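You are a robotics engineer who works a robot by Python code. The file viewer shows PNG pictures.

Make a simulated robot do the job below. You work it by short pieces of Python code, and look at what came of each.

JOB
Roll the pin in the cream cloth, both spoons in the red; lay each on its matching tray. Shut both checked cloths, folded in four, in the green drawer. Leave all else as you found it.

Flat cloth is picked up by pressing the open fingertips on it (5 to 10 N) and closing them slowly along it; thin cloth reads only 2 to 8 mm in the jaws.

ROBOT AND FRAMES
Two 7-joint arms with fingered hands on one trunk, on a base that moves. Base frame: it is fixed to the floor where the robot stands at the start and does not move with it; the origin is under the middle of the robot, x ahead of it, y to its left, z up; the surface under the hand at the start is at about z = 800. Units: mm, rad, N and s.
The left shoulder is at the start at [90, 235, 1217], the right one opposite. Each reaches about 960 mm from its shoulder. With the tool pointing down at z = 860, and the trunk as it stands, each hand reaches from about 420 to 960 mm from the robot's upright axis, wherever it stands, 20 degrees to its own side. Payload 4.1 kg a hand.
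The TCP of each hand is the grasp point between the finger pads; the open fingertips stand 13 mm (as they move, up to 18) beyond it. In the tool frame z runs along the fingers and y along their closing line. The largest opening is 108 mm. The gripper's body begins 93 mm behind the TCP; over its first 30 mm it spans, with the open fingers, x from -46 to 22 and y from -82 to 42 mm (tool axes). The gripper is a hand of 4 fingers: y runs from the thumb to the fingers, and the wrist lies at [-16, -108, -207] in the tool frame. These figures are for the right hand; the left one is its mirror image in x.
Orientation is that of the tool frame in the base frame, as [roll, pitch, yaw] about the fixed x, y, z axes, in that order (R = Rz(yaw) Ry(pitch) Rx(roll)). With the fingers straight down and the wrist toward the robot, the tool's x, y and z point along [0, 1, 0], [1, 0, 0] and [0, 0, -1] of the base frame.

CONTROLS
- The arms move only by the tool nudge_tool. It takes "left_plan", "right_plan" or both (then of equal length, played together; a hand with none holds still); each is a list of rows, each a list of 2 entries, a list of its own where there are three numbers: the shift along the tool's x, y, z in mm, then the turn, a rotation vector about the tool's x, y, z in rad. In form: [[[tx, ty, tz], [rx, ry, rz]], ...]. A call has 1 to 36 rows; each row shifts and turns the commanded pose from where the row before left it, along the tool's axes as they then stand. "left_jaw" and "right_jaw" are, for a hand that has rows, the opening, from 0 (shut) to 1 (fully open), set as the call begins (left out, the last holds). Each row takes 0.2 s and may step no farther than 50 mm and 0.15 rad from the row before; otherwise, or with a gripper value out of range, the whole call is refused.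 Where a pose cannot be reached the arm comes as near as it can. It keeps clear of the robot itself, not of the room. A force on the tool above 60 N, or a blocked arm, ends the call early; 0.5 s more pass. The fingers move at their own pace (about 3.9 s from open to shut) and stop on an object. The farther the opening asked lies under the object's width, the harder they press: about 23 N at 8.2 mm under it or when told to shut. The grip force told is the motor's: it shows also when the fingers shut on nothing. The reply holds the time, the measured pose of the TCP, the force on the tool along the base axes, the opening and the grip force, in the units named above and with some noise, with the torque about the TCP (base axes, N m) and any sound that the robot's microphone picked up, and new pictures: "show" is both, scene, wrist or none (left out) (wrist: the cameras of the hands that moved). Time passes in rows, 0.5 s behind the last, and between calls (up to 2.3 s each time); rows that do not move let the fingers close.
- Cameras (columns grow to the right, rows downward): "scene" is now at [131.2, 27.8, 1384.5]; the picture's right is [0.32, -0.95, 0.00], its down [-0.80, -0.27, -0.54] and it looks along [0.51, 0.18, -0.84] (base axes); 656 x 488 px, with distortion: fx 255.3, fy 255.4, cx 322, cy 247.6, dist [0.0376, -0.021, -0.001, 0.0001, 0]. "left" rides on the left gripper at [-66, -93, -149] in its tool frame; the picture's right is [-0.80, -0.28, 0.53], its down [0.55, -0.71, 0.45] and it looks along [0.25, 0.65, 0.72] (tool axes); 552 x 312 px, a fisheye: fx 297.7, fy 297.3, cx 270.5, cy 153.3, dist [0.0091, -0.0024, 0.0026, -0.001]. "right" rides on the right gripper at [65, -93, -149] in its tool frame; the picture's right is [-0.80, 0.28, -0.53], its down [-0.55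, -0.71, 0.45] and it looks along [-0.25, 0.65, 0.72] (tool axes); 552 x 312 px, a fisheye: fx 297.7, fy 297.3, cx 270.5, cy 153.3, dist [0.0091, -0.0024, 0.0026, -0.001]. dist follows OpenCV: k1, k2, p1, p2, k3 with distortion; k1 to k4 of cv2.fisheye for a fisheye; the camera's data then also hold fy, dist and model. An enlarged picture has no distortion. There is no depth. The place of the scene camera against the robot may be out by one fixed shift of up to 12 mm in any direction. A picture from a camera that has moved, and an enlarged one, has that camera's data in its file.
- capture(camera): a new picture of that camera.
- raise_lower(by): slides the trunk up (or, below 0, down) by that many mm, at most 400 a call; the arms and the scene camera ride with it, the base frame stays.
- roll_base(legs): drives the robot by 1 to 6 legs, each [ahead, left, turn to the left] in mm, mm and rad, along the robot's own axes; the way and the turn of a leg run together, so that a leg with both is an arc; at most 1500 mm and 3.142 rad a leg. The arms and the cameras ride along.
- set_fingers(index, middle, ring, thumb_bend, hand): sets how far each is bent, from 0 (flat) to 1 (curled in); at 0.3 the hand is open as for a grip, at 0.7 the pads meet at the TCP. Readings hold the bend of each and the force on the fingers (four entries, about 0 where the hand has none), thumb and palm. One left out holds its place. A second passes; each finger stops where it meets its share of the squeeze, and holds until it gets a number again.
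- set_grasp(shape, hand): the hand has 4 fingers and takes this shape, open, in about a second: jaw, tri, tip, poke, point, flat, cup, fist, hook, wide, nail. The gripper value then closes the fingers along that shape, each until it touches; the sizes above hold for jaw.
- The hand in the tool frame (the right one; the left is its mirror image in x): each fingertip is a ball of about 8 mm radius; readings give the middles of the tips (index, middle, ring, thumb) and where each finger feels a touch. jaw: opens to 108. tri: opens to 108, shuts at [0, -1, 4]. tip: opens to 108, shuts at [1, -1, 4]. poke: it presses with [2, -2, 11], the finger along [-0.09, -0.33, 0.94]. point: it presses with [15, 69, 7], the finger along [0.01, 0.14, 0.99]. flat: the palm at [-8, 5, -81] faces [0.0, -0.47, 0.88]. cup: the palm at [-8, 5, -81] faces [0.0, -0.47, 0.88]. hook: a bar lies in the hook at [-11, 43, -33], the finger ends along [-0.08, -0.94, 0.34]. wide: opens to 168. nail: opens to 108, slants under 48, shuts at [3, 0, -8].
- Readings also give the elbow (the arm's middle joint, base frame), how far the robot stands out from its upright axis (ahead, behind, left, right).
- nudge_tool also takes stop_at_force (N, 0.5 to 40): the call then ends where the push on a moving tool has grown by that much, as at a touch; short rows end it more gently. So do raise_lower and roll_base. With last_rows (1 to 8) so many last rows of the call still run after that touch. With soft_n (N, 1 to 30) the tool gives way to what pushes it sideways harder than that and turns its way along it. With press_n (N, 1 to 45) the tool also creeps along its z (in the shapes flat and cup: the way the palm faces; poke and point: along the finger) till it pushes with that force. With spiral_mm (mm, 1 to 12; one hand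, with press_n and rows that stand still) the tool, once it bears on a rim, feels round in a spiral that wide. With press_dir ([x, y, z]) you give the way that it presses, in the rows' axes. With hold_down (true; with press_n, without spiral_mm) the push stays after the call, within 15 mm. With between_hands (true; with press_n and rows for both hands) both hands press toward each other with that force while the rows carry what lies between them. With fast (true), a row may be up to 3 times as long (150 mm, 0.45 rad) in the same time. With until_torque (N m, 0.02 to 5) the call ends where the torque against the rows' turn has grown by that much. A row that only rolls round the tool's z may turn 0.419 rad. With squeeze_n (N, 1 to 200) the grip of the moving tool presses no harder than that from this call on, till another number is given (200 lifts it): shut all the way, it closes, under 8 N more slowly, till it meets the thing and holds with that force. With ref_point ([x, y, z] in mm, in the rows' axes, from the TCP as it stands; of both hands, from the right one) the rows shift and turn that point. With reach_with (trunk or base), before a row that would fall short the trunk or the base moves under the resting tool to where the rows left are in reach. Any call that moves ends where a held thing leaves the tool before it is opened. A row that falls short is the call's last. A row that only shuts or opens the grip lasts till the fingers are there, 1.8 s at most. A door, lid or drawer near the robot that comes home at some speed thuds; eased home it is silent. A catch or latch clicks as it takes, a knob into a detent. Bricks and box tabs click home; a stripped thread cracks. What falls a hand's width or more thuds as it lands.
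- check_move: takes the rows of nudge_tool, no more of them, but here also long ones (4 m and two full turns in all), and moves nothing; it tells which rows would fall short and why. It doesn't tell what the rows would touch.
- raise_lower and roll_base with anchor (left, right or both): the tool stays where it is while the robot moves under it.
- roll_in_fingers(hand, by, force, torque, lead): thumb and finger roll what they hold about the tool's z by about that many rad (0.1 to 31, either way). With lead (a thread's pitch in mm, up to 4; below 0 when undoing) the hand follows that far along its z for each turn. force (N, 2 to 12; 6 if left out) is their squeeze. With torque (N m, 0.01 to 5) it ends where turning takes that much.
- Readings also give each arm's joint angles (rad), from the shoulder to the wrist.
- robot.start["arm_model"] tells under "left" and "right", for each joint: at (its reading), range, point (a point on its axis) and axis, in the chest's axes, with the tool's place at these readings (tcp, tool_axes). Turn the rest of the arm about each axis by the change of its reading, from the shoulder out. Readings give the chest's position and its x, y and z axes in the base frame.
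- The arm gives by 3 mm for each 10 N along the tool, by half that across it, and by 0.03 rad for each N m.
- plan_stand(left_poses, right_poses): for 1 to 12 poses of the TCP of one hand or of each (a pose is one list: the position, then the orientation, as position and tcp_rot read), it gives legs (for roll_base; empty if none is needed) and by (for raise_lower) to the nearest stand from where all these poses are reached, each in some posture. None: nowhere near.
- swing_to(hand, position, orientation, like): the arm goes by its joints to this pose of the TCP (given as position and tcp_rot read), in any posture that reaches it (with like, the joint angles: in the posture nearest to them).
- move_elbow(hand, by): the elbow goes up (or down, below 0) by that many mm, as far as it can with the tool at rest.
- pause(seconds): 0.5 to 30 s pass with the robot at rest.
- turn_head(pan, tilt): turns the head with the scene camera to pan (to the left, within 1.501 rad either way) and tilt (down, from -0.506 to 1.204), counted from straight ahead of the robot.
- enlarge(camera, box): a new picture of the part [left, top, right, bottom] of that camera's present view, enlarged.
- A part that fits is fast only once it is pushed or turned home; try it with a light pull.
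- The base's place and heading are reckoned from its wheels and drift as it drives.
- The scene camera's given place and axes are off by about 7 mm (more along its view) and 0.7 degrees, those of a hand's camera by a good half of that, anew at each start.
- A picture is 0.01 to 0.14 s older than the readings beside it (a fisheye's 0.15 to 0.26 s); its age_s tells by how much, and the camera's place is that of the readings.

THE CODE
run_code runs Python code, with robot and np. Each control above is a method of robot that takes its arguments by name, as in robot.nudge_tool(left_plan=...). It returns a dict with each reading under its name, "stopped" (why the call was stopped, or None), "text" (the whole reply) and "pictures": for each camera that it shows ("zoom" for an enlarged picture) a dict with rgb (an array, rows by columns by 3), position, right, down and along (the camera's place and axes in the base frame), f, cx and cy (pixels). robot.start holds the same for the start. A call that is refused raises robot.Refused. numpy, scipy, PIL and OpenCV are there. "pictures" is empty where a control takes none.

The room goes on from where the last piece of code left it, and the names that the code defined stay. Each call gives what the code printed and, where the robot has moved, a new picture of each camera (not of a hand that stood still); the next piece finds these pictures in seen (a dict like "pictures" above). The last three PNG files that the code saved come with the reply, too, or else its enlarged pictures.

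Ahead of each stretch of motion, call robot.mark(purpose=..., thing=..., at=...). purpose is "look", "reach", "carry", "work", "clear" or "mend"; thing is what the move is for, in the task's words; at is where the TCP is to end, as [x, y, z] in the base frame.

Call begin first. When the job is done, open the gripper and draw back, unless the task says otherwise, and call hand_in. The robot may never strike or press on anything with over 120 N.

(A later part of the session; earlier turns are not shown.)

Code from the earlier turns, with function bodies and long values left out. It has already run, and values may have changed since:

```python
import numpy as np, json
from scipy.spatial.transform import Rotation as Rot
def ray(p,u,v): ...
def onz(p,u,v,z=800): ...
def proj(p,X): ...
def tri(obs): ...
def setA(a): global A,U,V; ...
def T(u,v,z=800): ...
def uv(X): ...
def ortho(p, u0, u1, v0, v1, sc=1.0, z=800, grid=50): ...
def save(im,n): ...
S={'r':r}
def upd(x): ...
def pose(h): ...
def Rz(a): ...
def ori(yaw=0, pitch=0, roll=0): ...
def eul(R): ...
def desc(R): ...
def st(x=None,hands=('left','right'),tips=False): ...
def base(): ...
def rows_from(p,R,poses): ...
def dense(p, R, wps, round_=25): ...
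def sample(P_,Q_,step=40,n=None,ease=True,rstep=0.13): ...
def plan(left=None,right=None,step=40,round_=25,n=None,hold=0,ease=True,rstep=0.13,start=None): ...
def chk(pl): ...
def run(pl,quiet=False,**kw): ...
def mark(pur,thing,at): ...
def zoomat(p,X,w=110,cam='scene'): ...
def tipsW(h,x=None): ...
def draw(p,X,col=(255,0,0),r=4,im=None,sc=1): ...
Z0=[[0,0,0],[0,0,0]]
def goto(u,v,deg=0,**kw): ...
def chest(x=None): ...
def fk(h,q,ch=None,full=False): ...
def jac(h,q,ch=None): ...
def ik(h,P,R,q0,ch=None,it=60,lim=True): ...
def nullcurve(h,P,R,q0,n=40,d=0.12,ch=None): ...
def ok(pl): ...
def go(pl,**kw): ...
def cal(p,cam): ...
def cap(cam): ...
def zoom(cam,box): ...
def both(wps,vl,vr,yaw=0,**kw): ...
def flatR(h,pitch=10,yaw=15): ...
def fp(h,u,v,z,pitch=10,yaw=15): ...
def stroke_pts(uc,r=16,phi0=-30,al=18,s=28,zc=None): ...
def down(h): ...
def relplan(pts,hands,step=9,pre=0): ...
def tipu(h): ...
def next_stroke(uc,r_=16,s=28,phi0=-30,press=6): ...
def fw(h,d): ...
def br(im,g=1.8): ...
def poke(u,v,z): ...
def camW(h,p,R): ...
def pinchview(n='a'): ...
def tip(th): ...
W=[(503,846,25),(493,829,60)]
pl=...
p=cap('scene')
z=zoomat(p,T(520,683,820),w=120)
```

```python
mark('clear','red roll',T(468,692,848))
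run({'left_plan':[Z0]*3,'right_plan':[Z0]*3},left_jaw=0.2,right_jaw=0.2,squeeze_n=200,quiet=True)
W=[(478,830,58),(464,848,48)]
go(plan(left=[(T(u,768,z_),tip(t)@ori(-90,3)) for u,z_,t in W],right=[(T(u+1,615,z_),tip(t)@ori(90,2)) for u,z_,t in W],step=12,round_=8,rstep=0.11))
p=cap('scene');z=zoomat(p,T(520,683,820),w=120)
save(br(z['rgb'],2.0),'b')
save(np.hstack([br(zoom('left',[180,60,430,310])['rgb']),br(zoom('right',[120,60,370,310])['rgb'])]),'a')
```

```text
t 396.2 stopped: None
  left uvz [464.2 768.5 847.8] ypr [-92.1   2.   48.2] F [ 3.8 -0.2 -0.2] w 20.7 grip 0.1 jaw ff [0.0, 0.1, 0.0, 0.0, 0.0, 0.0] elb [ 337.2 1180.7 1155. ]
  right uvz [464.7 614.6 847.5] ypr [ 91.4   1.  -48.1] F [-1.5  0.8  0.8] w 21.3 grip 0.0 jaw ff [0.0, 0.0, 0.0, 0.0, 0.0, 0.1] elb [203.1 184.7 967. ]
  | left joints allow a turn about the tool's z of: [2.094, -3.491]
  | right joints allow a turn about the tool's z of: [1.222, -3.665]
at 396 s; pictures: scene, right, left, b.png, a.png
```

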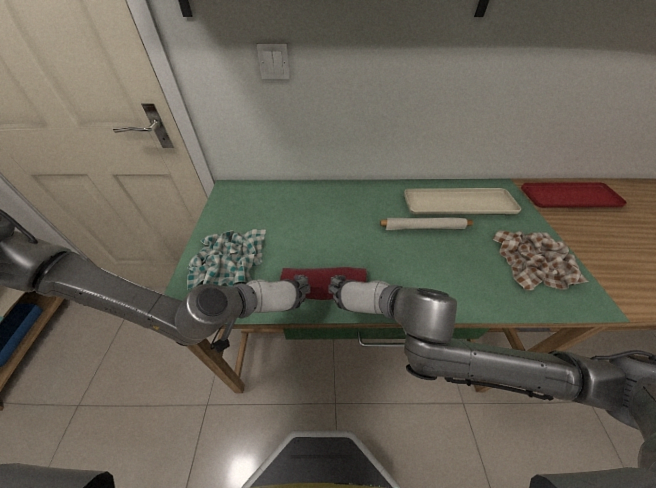

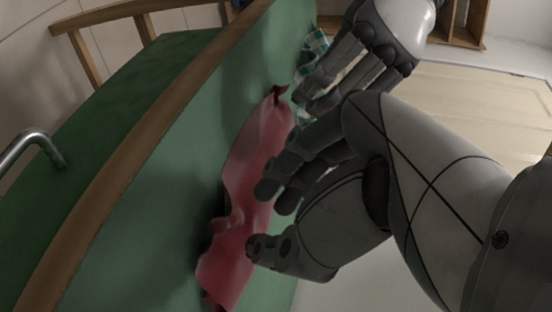

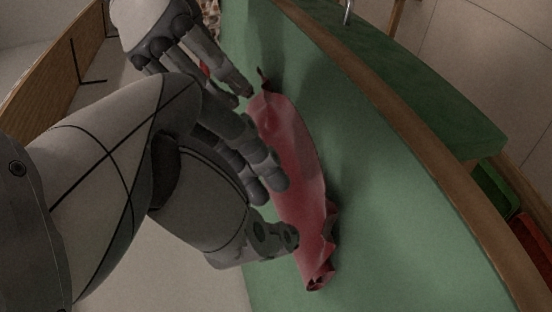

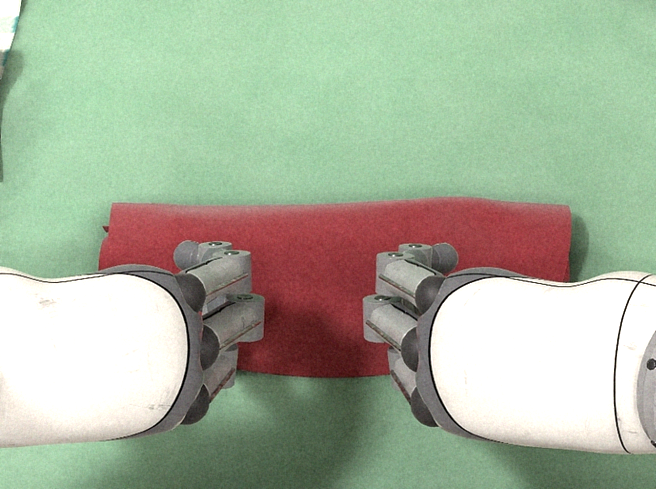

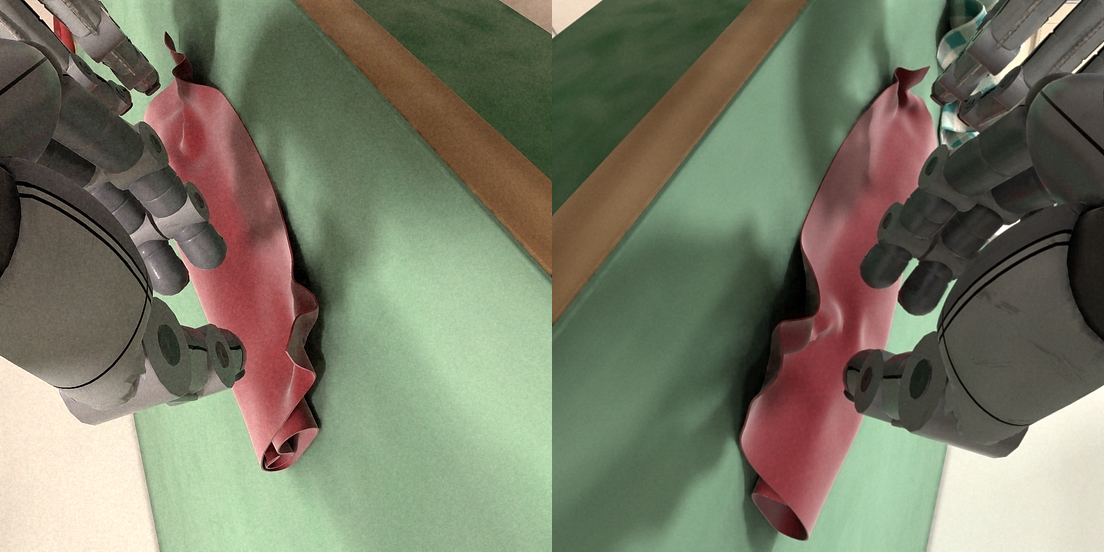

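```python
mark('reach','red roll',T(527,632,868))
pl=plan(left=[(T(475,790,890),tip(25)@ori(-70,3)),(T(560,900,925),ori(-30,0)),(T(670,990,920),ori(0,0))],
        right=[(T(480,618,880),tip(25)@ori(65,2)),(T(510,626,885),ori(25,1)),(T(527,632,872),ori(0,0))],step=35,rstep=0.13)
print(len(pl['left_plan']))
go(pl,left_jaw=0.65,right_jaw=0.5)
st(tips=True)
p=cap('scene');z=zoomat(p,T(520,683,810),w=120)
r=cap('right')
save(br(z['rgb'],2.0),'a')
save(np.vstack([br(ortho(z,440,580,540,830,sc=2.6,z=810,grid=20),2.0),br(ortho(r,440,580,540,830,sc=2.6,z=810,grid=20),2.0)]),'b')
```

```text
16
t 400.6 stopped: None
  left uvz [670.1 988.7 919.7] ypr [-0.1  0.2 -0.2] F [-0.6  0.7  0.4] w 69.3 grip 0.0 jaw ff [0.0, 0.0, 0.1, 0.1, 0.0, 0.0] elb [ 322.8 1192.8 1293. ]
  right uvz [527.3 632.4 872.6] ypr [-0.1  0.1 -0.2] F [-0.9  2.4  0.3] w 52.3 grip 0.0 jaw ff [0.1, 0.0, 0.0, 0.1, 0.1, 0.1] elb [275.5 363.8 904. ]
  | left joints allow a turn about the tool's z of: [0.698, -2.269]
  | right joints allow a turn about the tool's z of: [0.175, -4.538]
t 400.6 stopped: None
  left uvz [670.1 988.7 919.7] ypr [-0.1  0.2 -0.2] F [-0.6  0.7  0.4] w 69.3 grip 0.0 jaw ff [0.0, 0.0, 0.1, 0.1, 0.0, 0.0] elb [ 322.8 1192.8 1293. ]
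    tips [[-8.0, 43.5, 4.5], [8.7, 42.4, 4.2], [28.3, 43.4, 0.1], [5.0, -42.4, 3.7]] q [1.555, 1.204, -2.005, 1.895, 0.719, -0.674, 1.571] bend [0.44, 0.44, 0.44, 0.45]
  right uvz [527.3 632.4 872.6] ypr [-0.1  0.1 -0.2] F [-0.9  2.4  0.3] w 52.3 grip 0.0 jaw ff [0.1, 0.0, 0.0, 0.1, 0.1, 0.1] elb [275.5 363.8 904. ]
    tips [[8.6, 35.1, 3.6], [-9.3, 34.9, 4.4], [-27.3, 34.8, 0.0], [-3.0, -35.1, 2.7]] q [0.552, 0.332, -0.852, 2.119, 0.087, -1.84, 1.063] bend [0.5, 0.5, 0.5, 0.51]
  | left joints allow a turn about the tool's z of: [0.698, -2.269]
  | right joints allow a turn about the tool's z of: [0.175, -4.538]
at 401 s; pictures: scene, right, left, a.png, b.png
```

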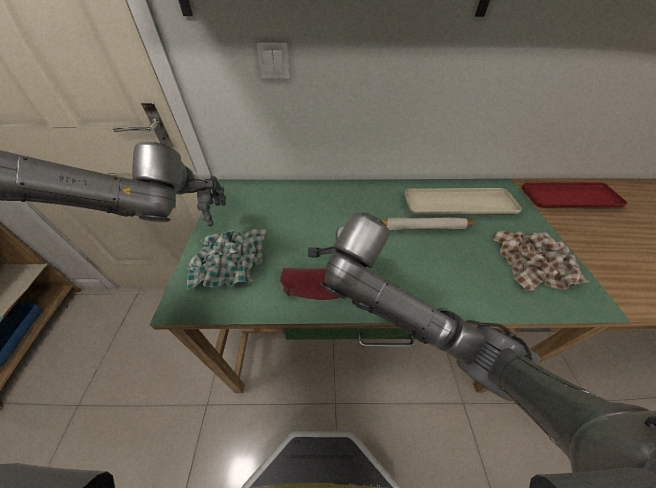

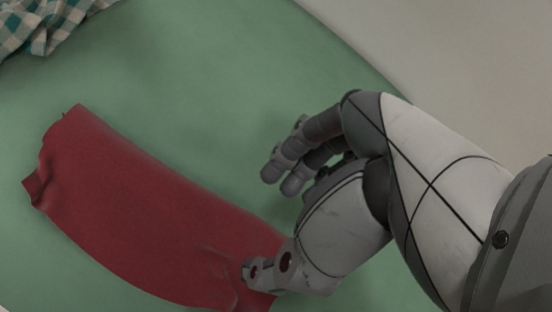

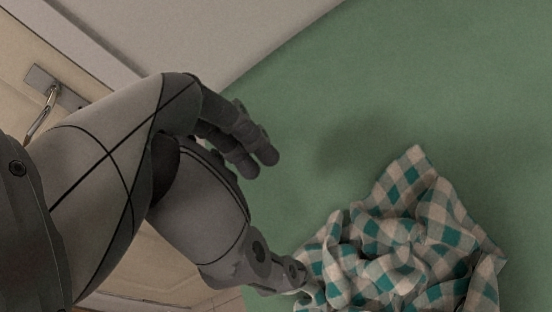

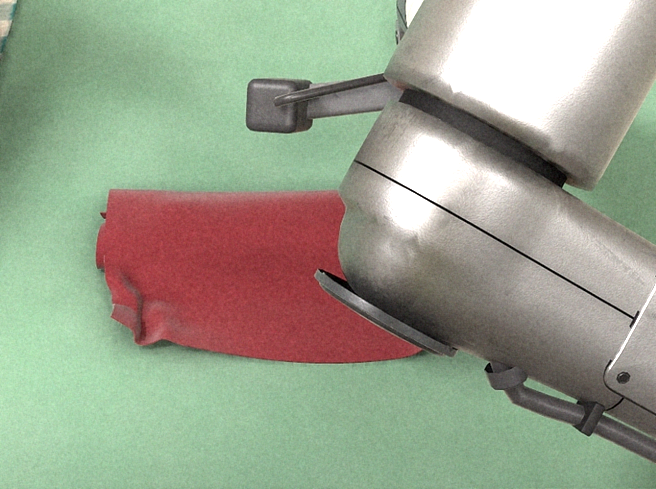

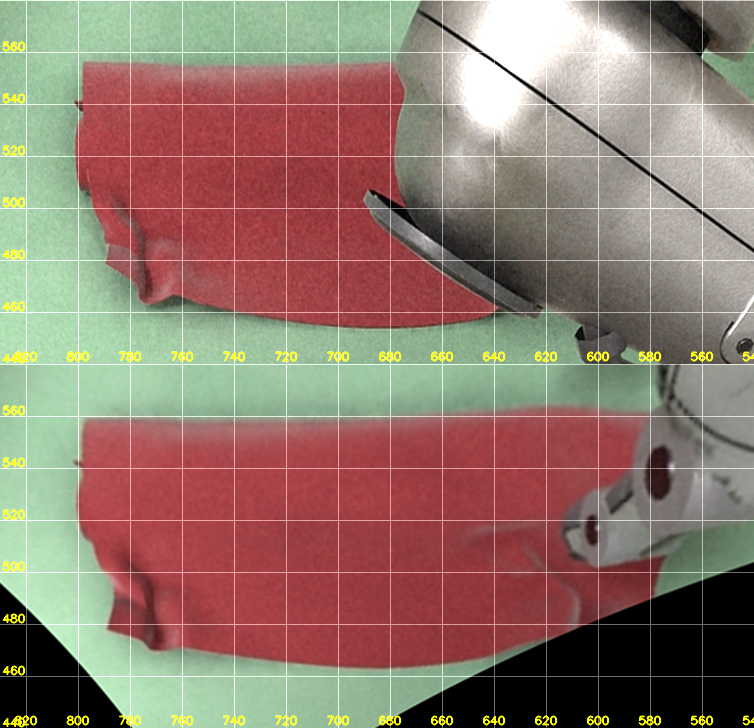

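```python
mark('reach','red roll',T(530,634,814.5))
go(plan(right=[(T(531,634,840),ori(0,0)),(T(531,634,814.5),ori(0,0))],step=14,round_=10),right_jaw=0.5)
mark('carry','red roll',T(527,634,860))
run({'right_plan':[fw('right',-0.8)]*5+[Z0]*4},right_jaw=0.0,squeeze_n=7)
st(hands=['right'],tips=True)
r=cap('right')
save(br(zoom('right',[100,90,400,312])['rgb'],2.0),'a')
```

```text
t 402.2 stopped: None
  right uvz [531.1 633.8 813.9] ypr [-0.1 -0.1  0.2] F [-0.3  0.5  0.7] w 52.3 grip 0.1 jaw ff [0.0, 0.0, 0.0, 0.0, 0.1, 0.0] elb [251.4 353.7 891. ]
  | right joints allow a turn about the tool's z of: [0.698, -4.538]
t 406.3 stopped: None
  right uvz [527.2 633.6 813.6] ypr [-0.1 -0.1  0.2] F [0.7 1.3 0.8] w 13.7 grip 3.4 jaw ff [0.1, 0.1, 0.0, 0.0, 0.4, 0.1] elb [249.6 352.9 889. ]
  | right joints allow a turn about the tool's z of: [0.698, -4.538]
t 406.3 stopped: None
  right uvz [527.2 633.6 813.6] ypr [-0.1 -0.1  0.2] F [0.7 1.3 0.8] w 13.7 grip 3.4 jaw ff [0.1, 0.1, 0.0, 0.0, 0.4, 0.1] elb [249.6 352.9 889. ]
    tips [[8.6, 6.6, 4.9], [-9.6, 16.2, 3.9], [-28.0, 12.0, -0.6], [-0.2, -17.0, 2.3]] q [0.478, 0.349, -0.909, 2.025, 0.026, -1.682, 1.091] bend [0.7, 0.64, 0.68, 0.63]
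  | right joints allow a turn about the tool's z of: [0.698, -4.538]
at 407 s; pictures: scene, right, a.png
```

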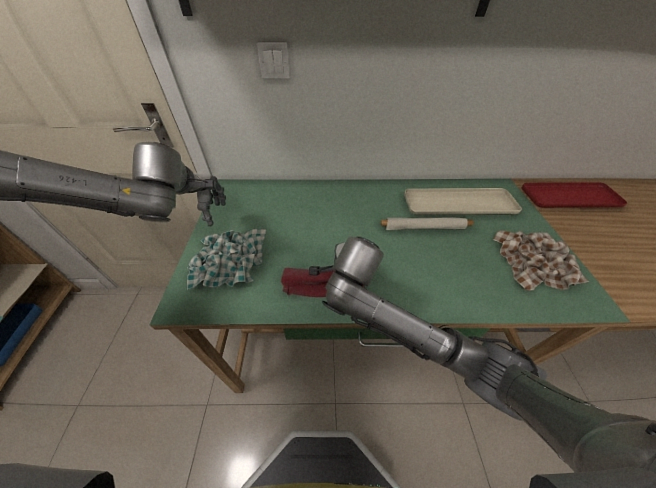

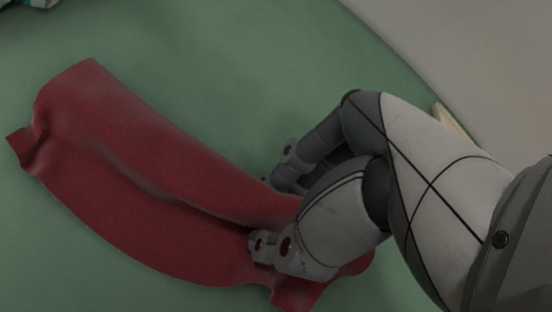

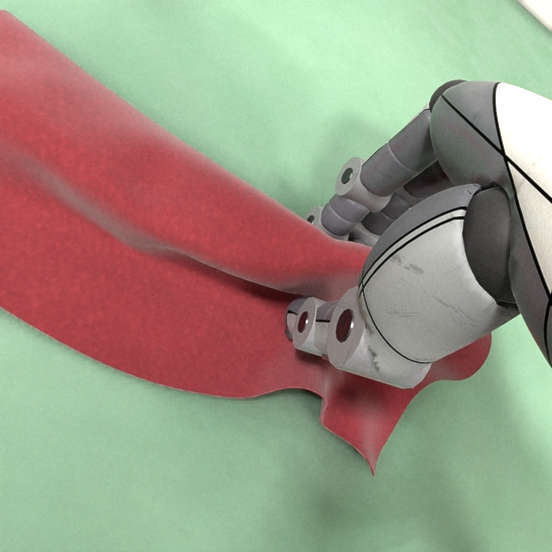

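```python
st(hands=['right'],tips=True)
print(S['r']['right_touch'])
p=cap('scene');z=zoomat(p,T(520,700,810),w=110)
save(br(z['rgb'],2.0),'b')
l=cap('left')
print(proj(l,T(527,680,810)))
r=cap('right')
save(br(zoom('right',[0,30,300,312])['rgb'],2.2),'a')
```

```text
t 406.3 stopped: None
  right uvz [527.2 633.6 813.6] ypr [-0.1 -0.1  0.2] F [0.7 1.3 0.8] w 13.7 grip 3.4 jaw ff [0.1, 0.1, 0.0, 0.0, 0.4, 0.1] elb [249.6 352.9 889. ]
    tips [[8.6, 6.6, 4.9], [-9.6, 16.2, 3.9], [-28.0, 12.0, -0.6], [-0.2, -17.0, 2.3]] q [0.478, 0.349, -0.909, 2.025, 0.026, -1.682, 1.091] bend [0.7, 0.64, 0.68, 0.63]
  | right joints allow a turn about the tool's z of: [0.698, -4.538]
[None, None, None, [-0.5, -8.7, 0.7]]
[[665.5 171.7]]
at 407 s; pictures: b.png, a.png
```

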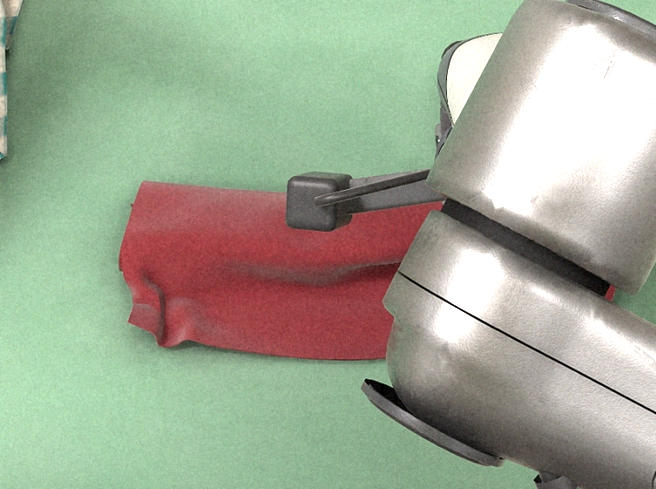

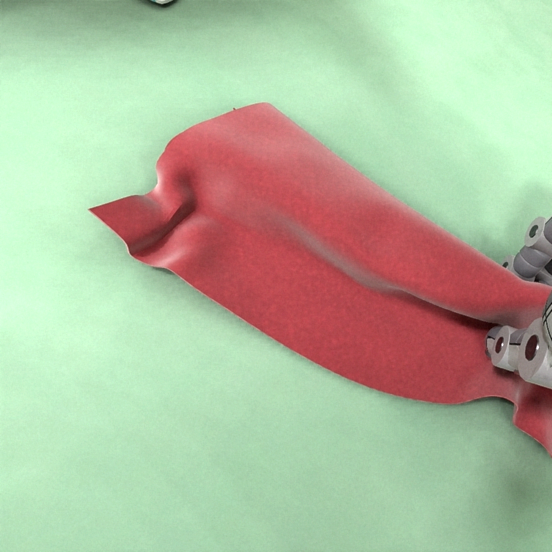

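```python
run({'right_plan':[Z0]*3},right_jaw=0.0,squeeze_n=10)
st(hands=['right'],tips=True)
go(plan(right=[(T(527,634,858),ori(0,0))],step=7,hold=2))
st(hands=['right'],tips=True); print(S['r']['right_mean force'],S['r']['right_moment'])
p=cap('scene');z=zoomat(p,T(520,700,830),w=110)
save(br(z['rgb'],2.0),'b')
save(br(zoom('right',[0,0,400,312])['rgb'],2.0),'a')
```

```text
t 408.2 stopped: None
  right uvz [527.2 633.7 813.6] ypr [-0.2 -0.1  0.2] F [-0.4  1.3  0.8] w 6.6 grip 4.7 jaw ff [0.0, 0.0, 0.0, 0.1, 0.2, 0.0] elb [249.2 353.8 889. ]
  | right joints allow a turn about the tool's z of: [0.698, -4.538]
t 408.2 stopped: None
  right uvz [527.2 633.7 813.6] ypr [-0.2 -0.1  0.2] F [-0.4  1.3  0.8] w 6.6 grip 4.7 jaw ff [0.0, 0.0, 0.0, 0.1, 0.2, 0.0] elb [249.2 353.8 889. ]
    tips [[8.9, 6.4, 5.3], [-9.7, 11.8, 4.7], [-27.5, 13.2, 0.0], [-0.3, -13.9, 3.2]] q [0.478, 0.349, -0.909, 2.025, 0.026, -1.682, 1.091] bend [0.69, 0.67, 0.67, 0.65]
  | right joints allow a turn about the tool's z of: [0.698, -4.538]
t 411.5 stopped: None
  right uvz [527.7 634.8 858.3] ypr [-0.1 -0.1  0.2] F [-0.1  1.1 -1.7] w 2.0 grip 9.8 jaw ff [3.3, 0.4, 0.1, 0.1, 1.1, 0.1] elb [270.8 359.4 901. ]
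  | right joints allow a turn about the tool's z of: [0.349, -4.538]
t 411.5 stopped: None
  right uvz [527.7 634.8 858.3] ypr [-0.1 -0.1  0.2] F [-0.1  1.1 -1.7] w 2.0 grip 9.8 jaw ff [3.3, 0.4, 0.1, 0.1, 1.1, 0.1] elb [270.8 359.4 901. ]
    tips [[10.0, 4.1, 5.3], [-10.0, 10.5, 3.8], [-27.3, 9.6, -0.3], [-0.2, -12.8, 3.0]] q [0.539, 0.34, -0.873, 2.098, 0.08, -1.799, 1.08] bend [0.68, 0.69, 0.69, 0.67]
  | right joints allow a turn about the tool's z of: [0.349, -4.538]
[0.71, 1.11, -1.32] [-0.19, 0.0, -0.2]
at 413 s; pictures: scene, right, b.png, a.png
```

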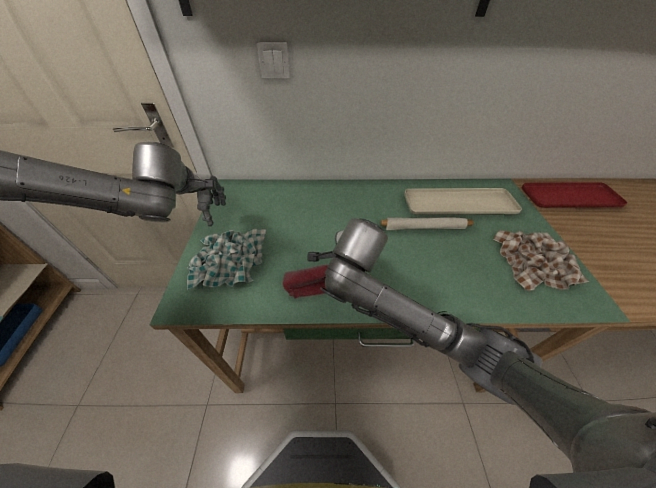

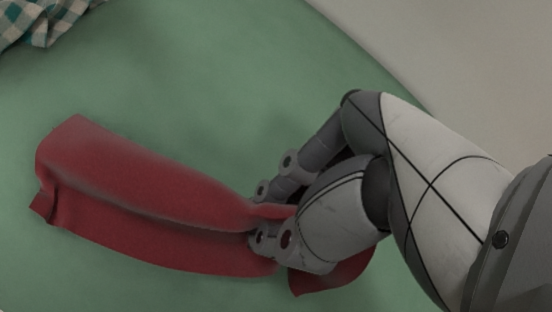

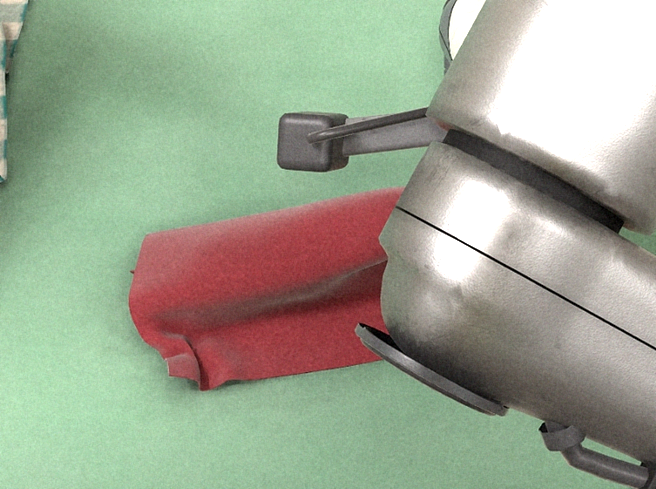

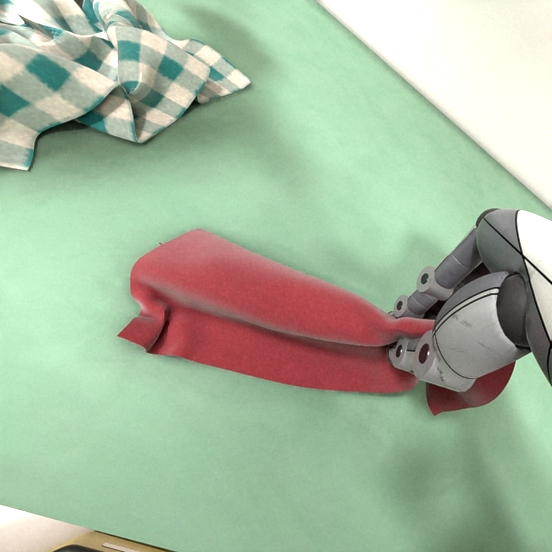

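```python
print(S['r']['right_touch'])
save(br(zoom('right',[200,150,390,312])['rgb'],2.2),'a')
save(br(zoom('right',[10,90,210,290])['rgb'],2.2),'b')
r=cap('right'); p=cap('scene'); z=zoomat(p,T(520,700,830),w=110)
# left end corner points in both cameras
X,e=tri([(r,79,113),(z,147,235)]); print(uv(X),e)
X,e=tri([(r,29,205),(z,168,375)]); print(uv(X),e)
```

```text
[[8.9, -1.2, -0.4], [-11.5, 4.0, -0.3], None, [1.2, -7.4, -0.2]]
[549.2 790.6 798.6] [1.1, 1.1]
[467.4 772.  805.8] [0.0, 0.0]
at 419 s; pictures: a.png, b.png
```

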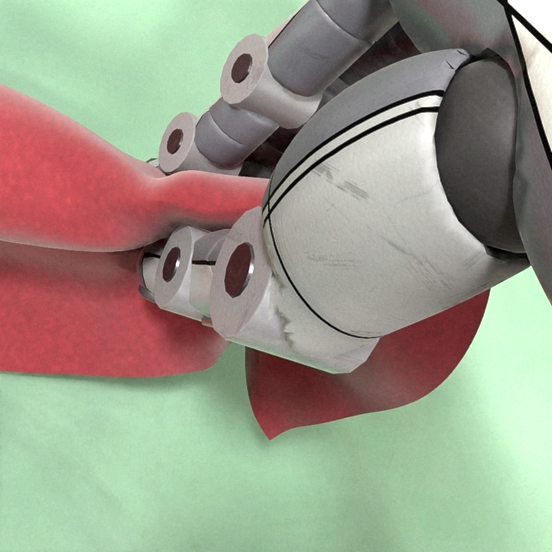

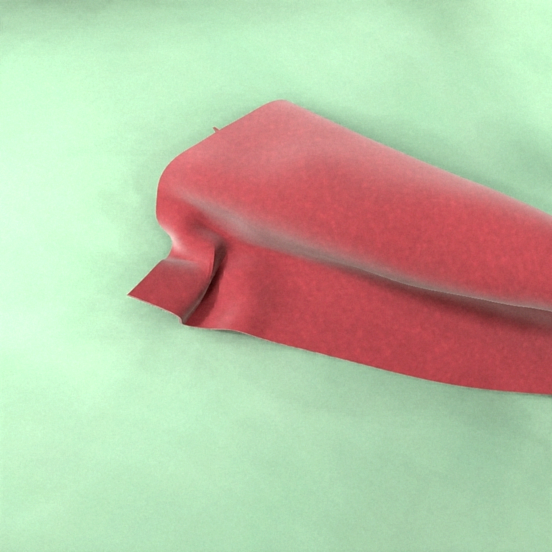

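```python
mark('reach','handle end of the red roll',T(528,770,862))
pl=plan(left=[(T(570,850,905),ori(-25,0)),(T(528,772,864),ori(-32,0))],step=35)
go(pl,left_jaw=0.55)
st(hands=['left'],tips=True)
l=cap('left'); 
save(br(zoom('left',[230,60,530,312])['rgb'],2.2),'a')
save(br(ortho(l,440,600,600,830,sc=3,z=810,grid=20),2.0),'b')
```

```text
t 422.7 stopped: None
  left uvz [527.6 772.4 864.3] ypr [-31.9  -0.1   0.1] F [-0.9  2.1  0.4] w 59.0 grip 0.0 jaw ff [0.1, 0.0, 0.0, 0.0, 0.0, 0.0] elb [ 379.8 1136.5 1233. ]
  | left joints allow a turn about the tool's z of: [4.189, -1.047]
t 422.7 stopped: None
  left uvz [527.6 772.4 864.3] ypr [-31.9  -0.1   0.1] F [-0.9  2.1  0.4] w 59.0 grip 0.0 jaw ff [0.1, 0.0, 0.0, 0.0, 0.0, 0.0] elb [ 379.8 1136.5 1233. ]
    tips [[-7.1, 36.6, 4.5], [9.9, 37.8, 4.3], [27.9, 37.6, -0.6], [3.2, -38.5, 2.5]] q [1.429, 0.96, -1.957, 2.19, 0.353, -0.801, 1.6] bend [0.48, 0.48, 0.48, 0.48]
  | left joints allow a turn about the tool's z of: [4.189, -1.047]
at 424 s; pictures: scene, left, a.png, b.png
```

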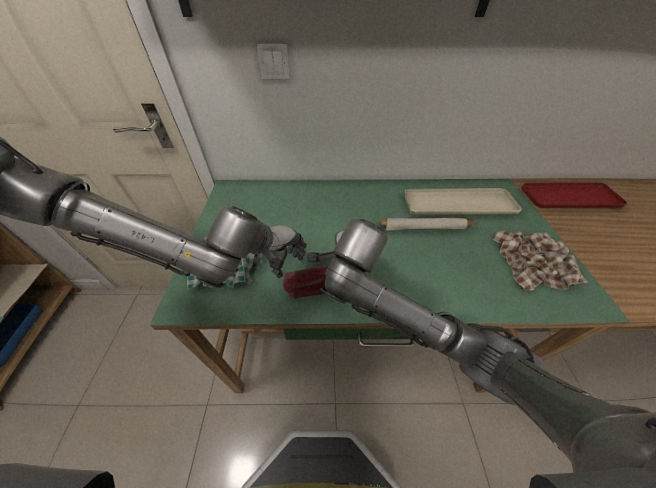

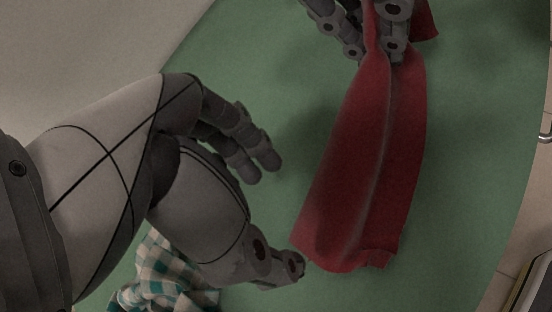

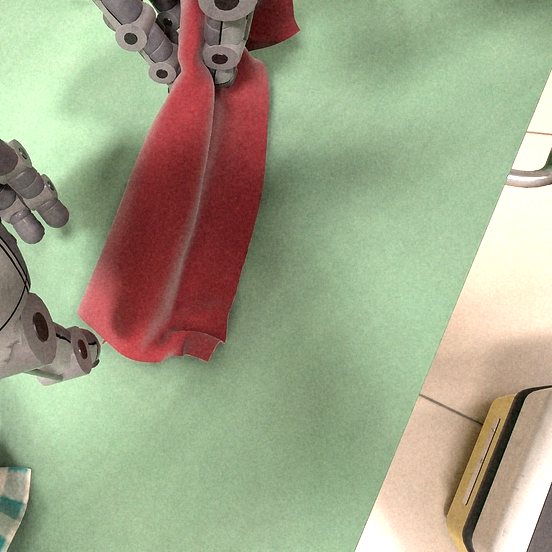

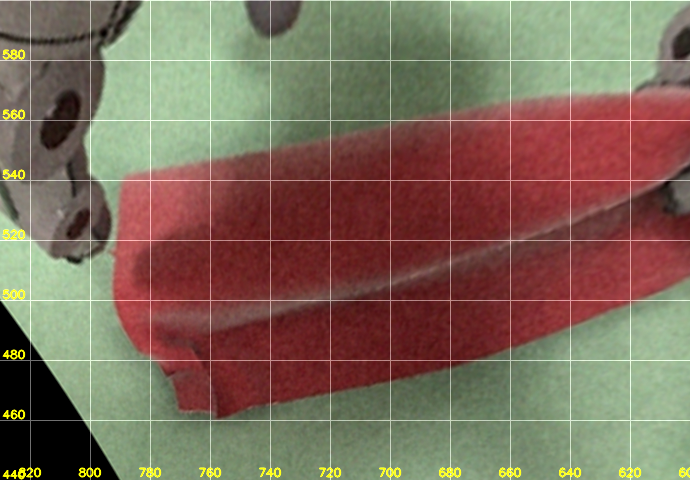

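```python
mark('reach','handle end of the red roll',T(521,757,816))
go(plan(left=[(T(521,757,845),ori(-35,0)),(T(521,757,816),ori(-35,0))],step=12,round_=10),left_jaw=0.7)
mark('carry','red roll',T(524,700,860))
run({'left_plan':[Z0]*3},left_jaw=0.0,squeeze_n=9)
for i in range(3):
    if S['r']['left_finger_force']>8: break
    run({'left_plan':[Z0]*4},quiet=True)
st(tips=True); print(S['r']['left_touch'])
save(br(zoom('left',[200,20,500,312])['rgb'],2.2),'a')
save(br(zoom('right',[0,0,400,312])['rgb'],2.0),'b')
```

```text
t 426.9 stopped: None
  left uvz [520.8 757.5 816. ] ypr [-35.2  -0.3   0. ] F [-1.3  0.4  1.1] w 75.7 grip 0.1 jaw ff [0.1, 0.0, 0.0, 0.0, 0.0, 0.0] elb [ 386.6 1124.3 1191. ]
  | left joints allow a turn about the tool's z of: [3.491, -0.524]
t 431.3 stopped: None
  left uvz [520.7 757.7 816.1] ypr [-35.2  -0.3  -0.1] F [-1.5  0.8  1.6] w 0.0 grip 9.2 jaw ff [0.0, 0.0, 0.1, 0.0, 0.0, 0.0] elb [ 386.6 1124.3 1191. ]
  | left joints allow a turn about the tool's z of: [3.491, -0.524]
t 431.3 stopped: None
  left uvz [520.7 757.7 816.1] ypr [-35.2  -0.3  -0.1] F [-1.5  0.8  1.6] w 0.0 grip 9.2 jaw ff [0.0, 0.0, 0.1, 0.0, 0.0, 0.0] elb [ 386.6 1124.3 1191. ]
    tips [[-8.9, 3.0, 4.2], [8.2, 2.9, 6.3], [28.0, 0.3, 0.0], [0.5, -10.7, 4.2]] q [1.333, 0.887, -1.957, 2.105, 0.262, -0.768, 1.59] bend [0.7, 0.71, 0.71, 0.7]
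  right uvz [527.5 634.3 858.3] ypr [-0.1 -0.1  0.2] F [ 0.5  1.9 -1.2] w 0.0 grip 10.4 jaw ff [3.7, 0.2, 0.1, 0.1, 1.1, 0.0] elb [270.8 359.4 902. ]
    tips [[9.5, 2.0, 4.5], [-9.6, 8.3, 4.4], [-27.2, 10.5, -0.8], [0.2, -15.5, 4.1]] q [0.538, 0.34, -0.873, 2.096, 0.08, -1.799, 1.08] bend [0.7, 0.7, 0.69, 0.66]
  | left joints allow a turn about the tool's z of: [3.491, -0.524]
Traceback (most recent call last):
  File "code140", line 8, in <module>
    st(tips=True); print(S['r']['left_touch'])
                         ~~~~~~^^^^^^^^^^^^^^
KeyError: 'left_touch'
at 432 s; pictures: scene, left
```

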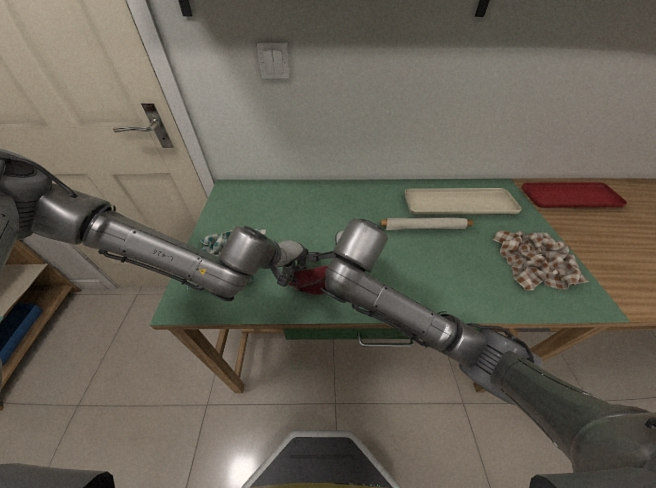

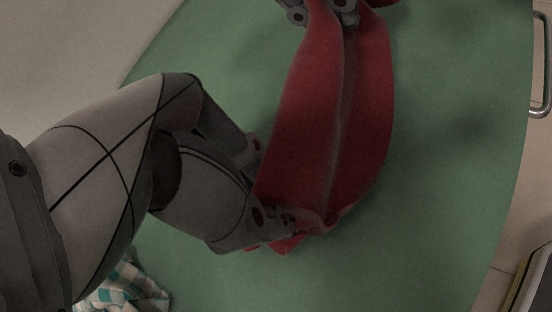

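```python
go(plan(left=[(T(523,762,838),ori(-35,0)),(T(526,764,859),ori(-35,0))],step=9,hold=2))
st(tips=True); print(S['r'].get('left_touch'),S['r'].get('right_touch'))
save(br(zoom('left',[200,0,512,312])['rgb'],2.2),'a')
save(br(zoom('right',[0,0,400,312])['rgb'],2.0),'b')
p=cap('scene');z=zoomat(p,T(520,700,840),w=110)
save(br(z['rgb'],2.0),'c')
```

```text
t 436.9 stopped: None
  left uvz [526.1 763.7 858.9] ypr [-35.1   0.1   0.2] F [-0.5 -0.  -0.2] w 0.0 grip 9.2 jaw ff [0.0, 0.0, 0.0, 0.0, 0.0, 0.0] elb [ 383.2 1131.5 1229. ]
  | left joints allow a turn about the tool's z of: [4.014, -0.873]
t 436.9 stopped: None
  left uvz [526.1 763.7 858.9] ypr [-35.1   0.1   0.2] F [-0.5 -0.  -0.2] w 0.0 grip 9.2 jaw ff [0.0, 0.0, 0.0, 0.0, 0.0, 0.0] elb [ 383.2 1131.5 1229. ]
    tips [[-8.9, 3.0, 4.2], [8.2, 2.9, 6.3], [28.0, 0.3, 0.0], [0.5, -10.7, 4.2]] q [1.426, 0.942, -1.962, 2.173, 0.339, -0.764, 1.569] bend [0.7, 0.7, 0.71, 0.7]
  right uvz [527.5 634.3 858.3] ypr [-0.1 -0.1  0.3] F [-1.2  1.7 -0.7] w 0.0 grip 9.9 jaw ff [4.8, 0.3, 0.2, 0.1, 0.8, 0.0] elb [269.9 359.  902. ]
    tips [[9.5, 2.0, 4.5], [-9.4, 9.2, 3.8], [-28.3, 10.9, -0.5], [0.2, -15.5, 4.1]] q [0.536, 0.34, -0.873, 2.098, 0.08, -1.796, 1.08] bend [0.7, 0.69, 0.68, 0.66]
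  | left joints allow a turn about the tool's z of: [4.014, -0.873]
None [[8.6, -2.8, 0.0], None, None, [1.0, -8.2, 1.8]]
at 437 s; pictures: scene, left, a.png, b.png, c.png
```

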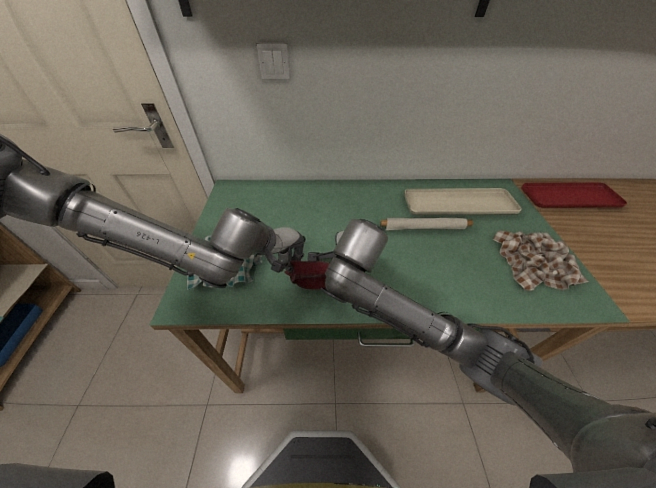

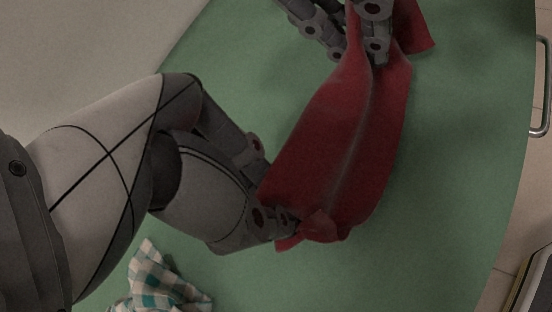

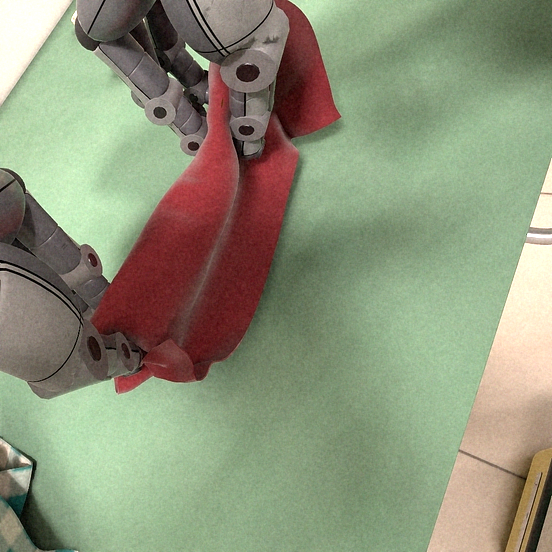

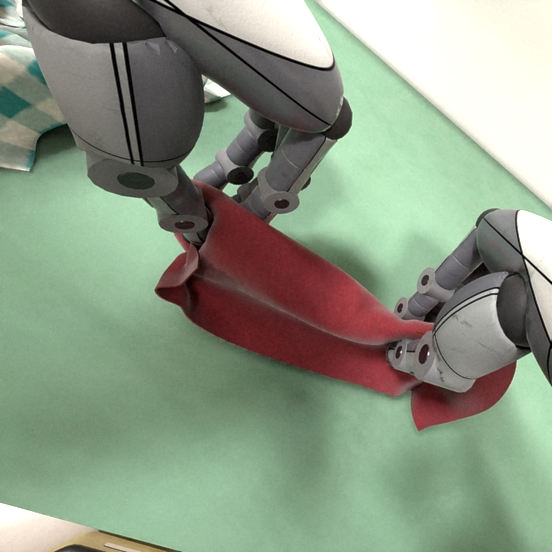

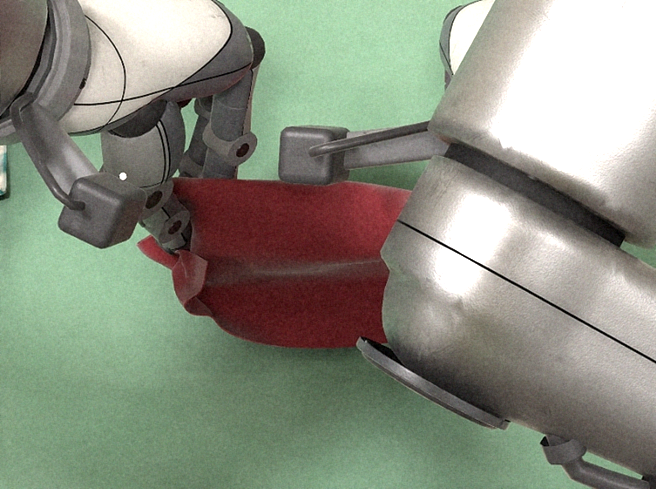

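```python
mark('carry','red roll',T(600,-235,900))
go(plan(left=[(T(572,764,902),tip(5)@ori(-35,0))],right=[(T(573,634.5,901.5),tip(5)@ori(0,0))],step=16),squeeze_n=8)
goto(0,-225)
st(tips=True); print(S['r'].get('left_touch'),S['r'].get('right_touch'))
p=cap('scene');z=zoomat(p,T(870,-235,810),w=170)
save(br(z['rgb'],1.8),'a')
save(br(ortho(z,760,1000,-450,-30,sc=2,z=820,grid=20),1.8),'b')
```

```text
t 438.4 stopped: None
  left uvz [571.9 763.9 902.3] ypr [-34.9   4.3   3. ] F [-1.2  0.1  0.1] w 0.0 grip 7.9 jaw ff [0.0, 0.0, 0.1, 0.0, 0.0, 0.0] elb [ 383.1 1129.3 1258. ]
  right uvz [572.6 634.7 901.4] ypr [0.4 5.  0. ] F [-1.4  0.8 -1.2] w 0.0 grip 7.8 jaw ff [4.2, 0.3, 0.2, 0.1, 0.4, 0.1] elb [301.4 364.8 923. ]
  | left joints allow a turn about the tool's z of: [4.189, -0.873]
  | right joints allow a turn about the tool's z of: [0.349, -4.538]
base (array([   8.1, -212.3,    0.7]), 1205.1, [650.0, 290.0, 530.0, 390.0]) None
t 463.9 stopped: None
  left uvz [ 606.9 -126.   901.9] ypr [-34.6   4.4   2.7] F [-2.2  1.5  0.6] w 0.0 grip 7.7 jaw ff [0.1, 0.1, 0.1, 0.1, 0.0, 0.1] elb [ 415.9  239.4 1257. ]
    tips [[-7.8, 2.2, 4.2], [10.3, 2.7, 5.7], [28.0, 0.3, 0.0], [0.5, -10.7, 4.2]] q [1.506, 0.963, -1.941, 2.131, 0.37, -0.733, 1.545] bend [0.7, 0.71, 0.71, 0.7]
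  right uvz [ 608.2 -255.3  901.4] ypr [0.7 5.  0. ] F [-0.1  0.9 -0.5] w 0.0 grip 8.0 jaw ff [3.8, 0.2, 0.2, 0.0, 0.6, 0.0] elb [ 338.1 -526.6  923. ]
    tips [[7.9, 1.6, 3.2], [-9.4, 9.2, 3.8], [-28.3, 10.9, -0.5], [0.2, -15.5, 4.1]] q [0.63, 0.342, -0.824, 2.054, 0.087, -1.772, 1.045] bend [0.7, 0.69, 0.68, 0.68]
None [[8.0, -3.3, 1.0], None, None, [1.6, -7.5, 2.3]]
at 464 s; pictures: scene, right, left, a.png, b.png
```

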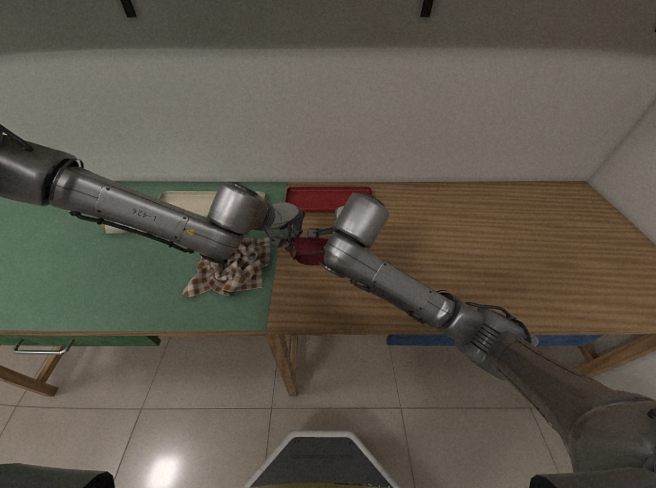

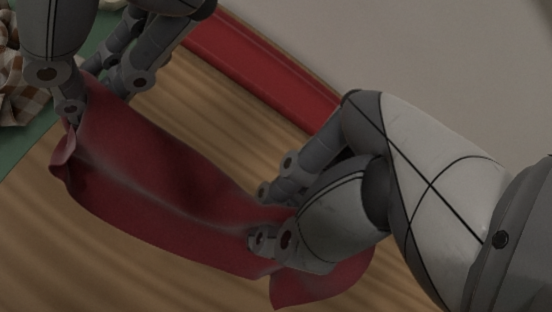

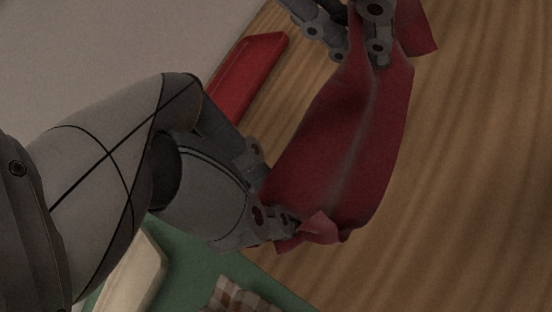

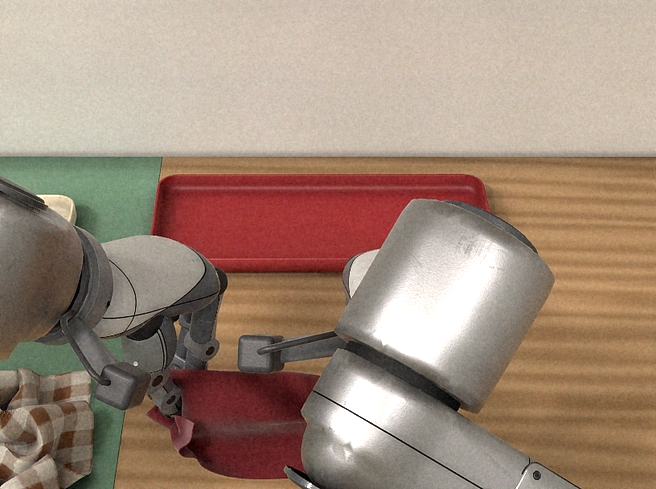

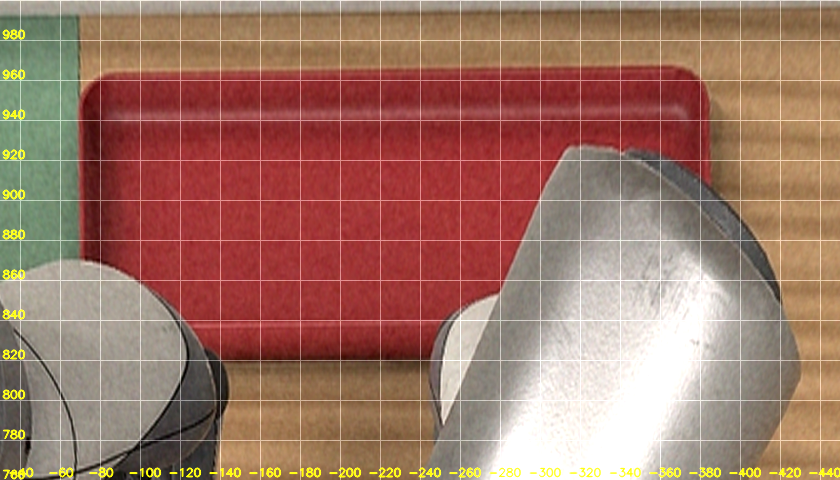

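```python
mark('carry','red roll',T(950,-205,875))
W=[(780,910,24),(930,900,38),(950,875,38)]
pl=plan(left=[(T(u-1,-140,z_),tip(t)@ori(-35,0)) for u,z_,t in W],right=[(T(u,-269.5,z_-0.5),tip(t)@ori(0,0)) for u,z_,t in W],step=32,round_=30)
print(len(pl['left_plan']))
go(pl)
st(tips=True); print(S['r'].get('left_touch'),S['r'].get('right_touch'))
p=cap('scene');z=zoomat(p,T(900,-215,830),w=110)
save(br(z['rgb'],1.8),'a')
save(br(zoom('left',[200,0,512,312])['rgb'],2.2),'b')
save(br(zoom('right',[0,0,400,312])['rgb'],2.0),'c')
```

```text
13
t 467.9 stopped: None
  left uvz [ 951.6 -140.7  873. ] ypr [-41.5  30.2  24.2] F [1.7 1.1 0.4] w 0.0 grip 7.6 jaw ff [0.0, 0.0, 0.1, 0.0, 0.0, 0.1] elb [ 442.2   35.5 1049. ]
  right uvz [ 950.3 -269.5  875. ] ypr [-0.1 37.8  0. ] F [0.  0.4 0. ] w 0.0 grip 7.8 jaw ff [3.6, 0.1, 0.2, 0.0, 1.0, 0.0] elb [ 428.5 -419.6 1019. ]
  | left joints allow a turn about the tool's z of: [0.175, -0.873]
  | right joints allow a turn about the tool's z of: [0.524, -0.873]
t 467.9 stopped: None
  left uvz [ 951.6 -140.7  873. ] ypr [-41.5  30.2  24.2] F [1.7 1.1 0.4] w 0.0 grip 7.6 jaw ff [0.0, 0.0, 0.1, 0.0, 0.0, 0.1] elb [ 442.2   35.5 1049. ]
    tips [[-7.5, 2.5, 4.2], [10.3, 2.7, 5.7], [28.0, 0.3, 0.0], [0.5, -10.7, 4.2]] q [1.091, 0.258, -1.059, 0.476, -0.517, -0.007, 1.311] bend [0.7, 0.71, 0.71, 0.7]
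  right uvz [ 950.3 -269.5  875. ] ypr [-0.1 37.8  0. ] F [0.  0.4 0. ] w 0.0 grip 7.8 jaw ff [3.6, 0.1, 0.2, 0.0, 1.0, 0.0] elb [ 428.5 -419.6 1019. ]
    tips [[7.9, 1.6, 3.2], [-9.4, 9.2, 3.8], [-28.3, 10.9, -0.5], [0.3, -14.3, 3.4]] q [1.011, 0.148, -0.826, 0.555, -0.635, -0.483, 1.642] bend [0.7, 0.69, 0.68, 0.68]
  | left joints allow a turn about the tool's z of: [0.175, -0.873]
  | right joints allow a turn about the tool's z of: [0.524, -0.873]
None [[8.1, -3.0, 0.7], None, None, [0.8, -6.5, 3.2]]
at 469 s; pictures: scene, right, left, a.png, b.png, c.png
```

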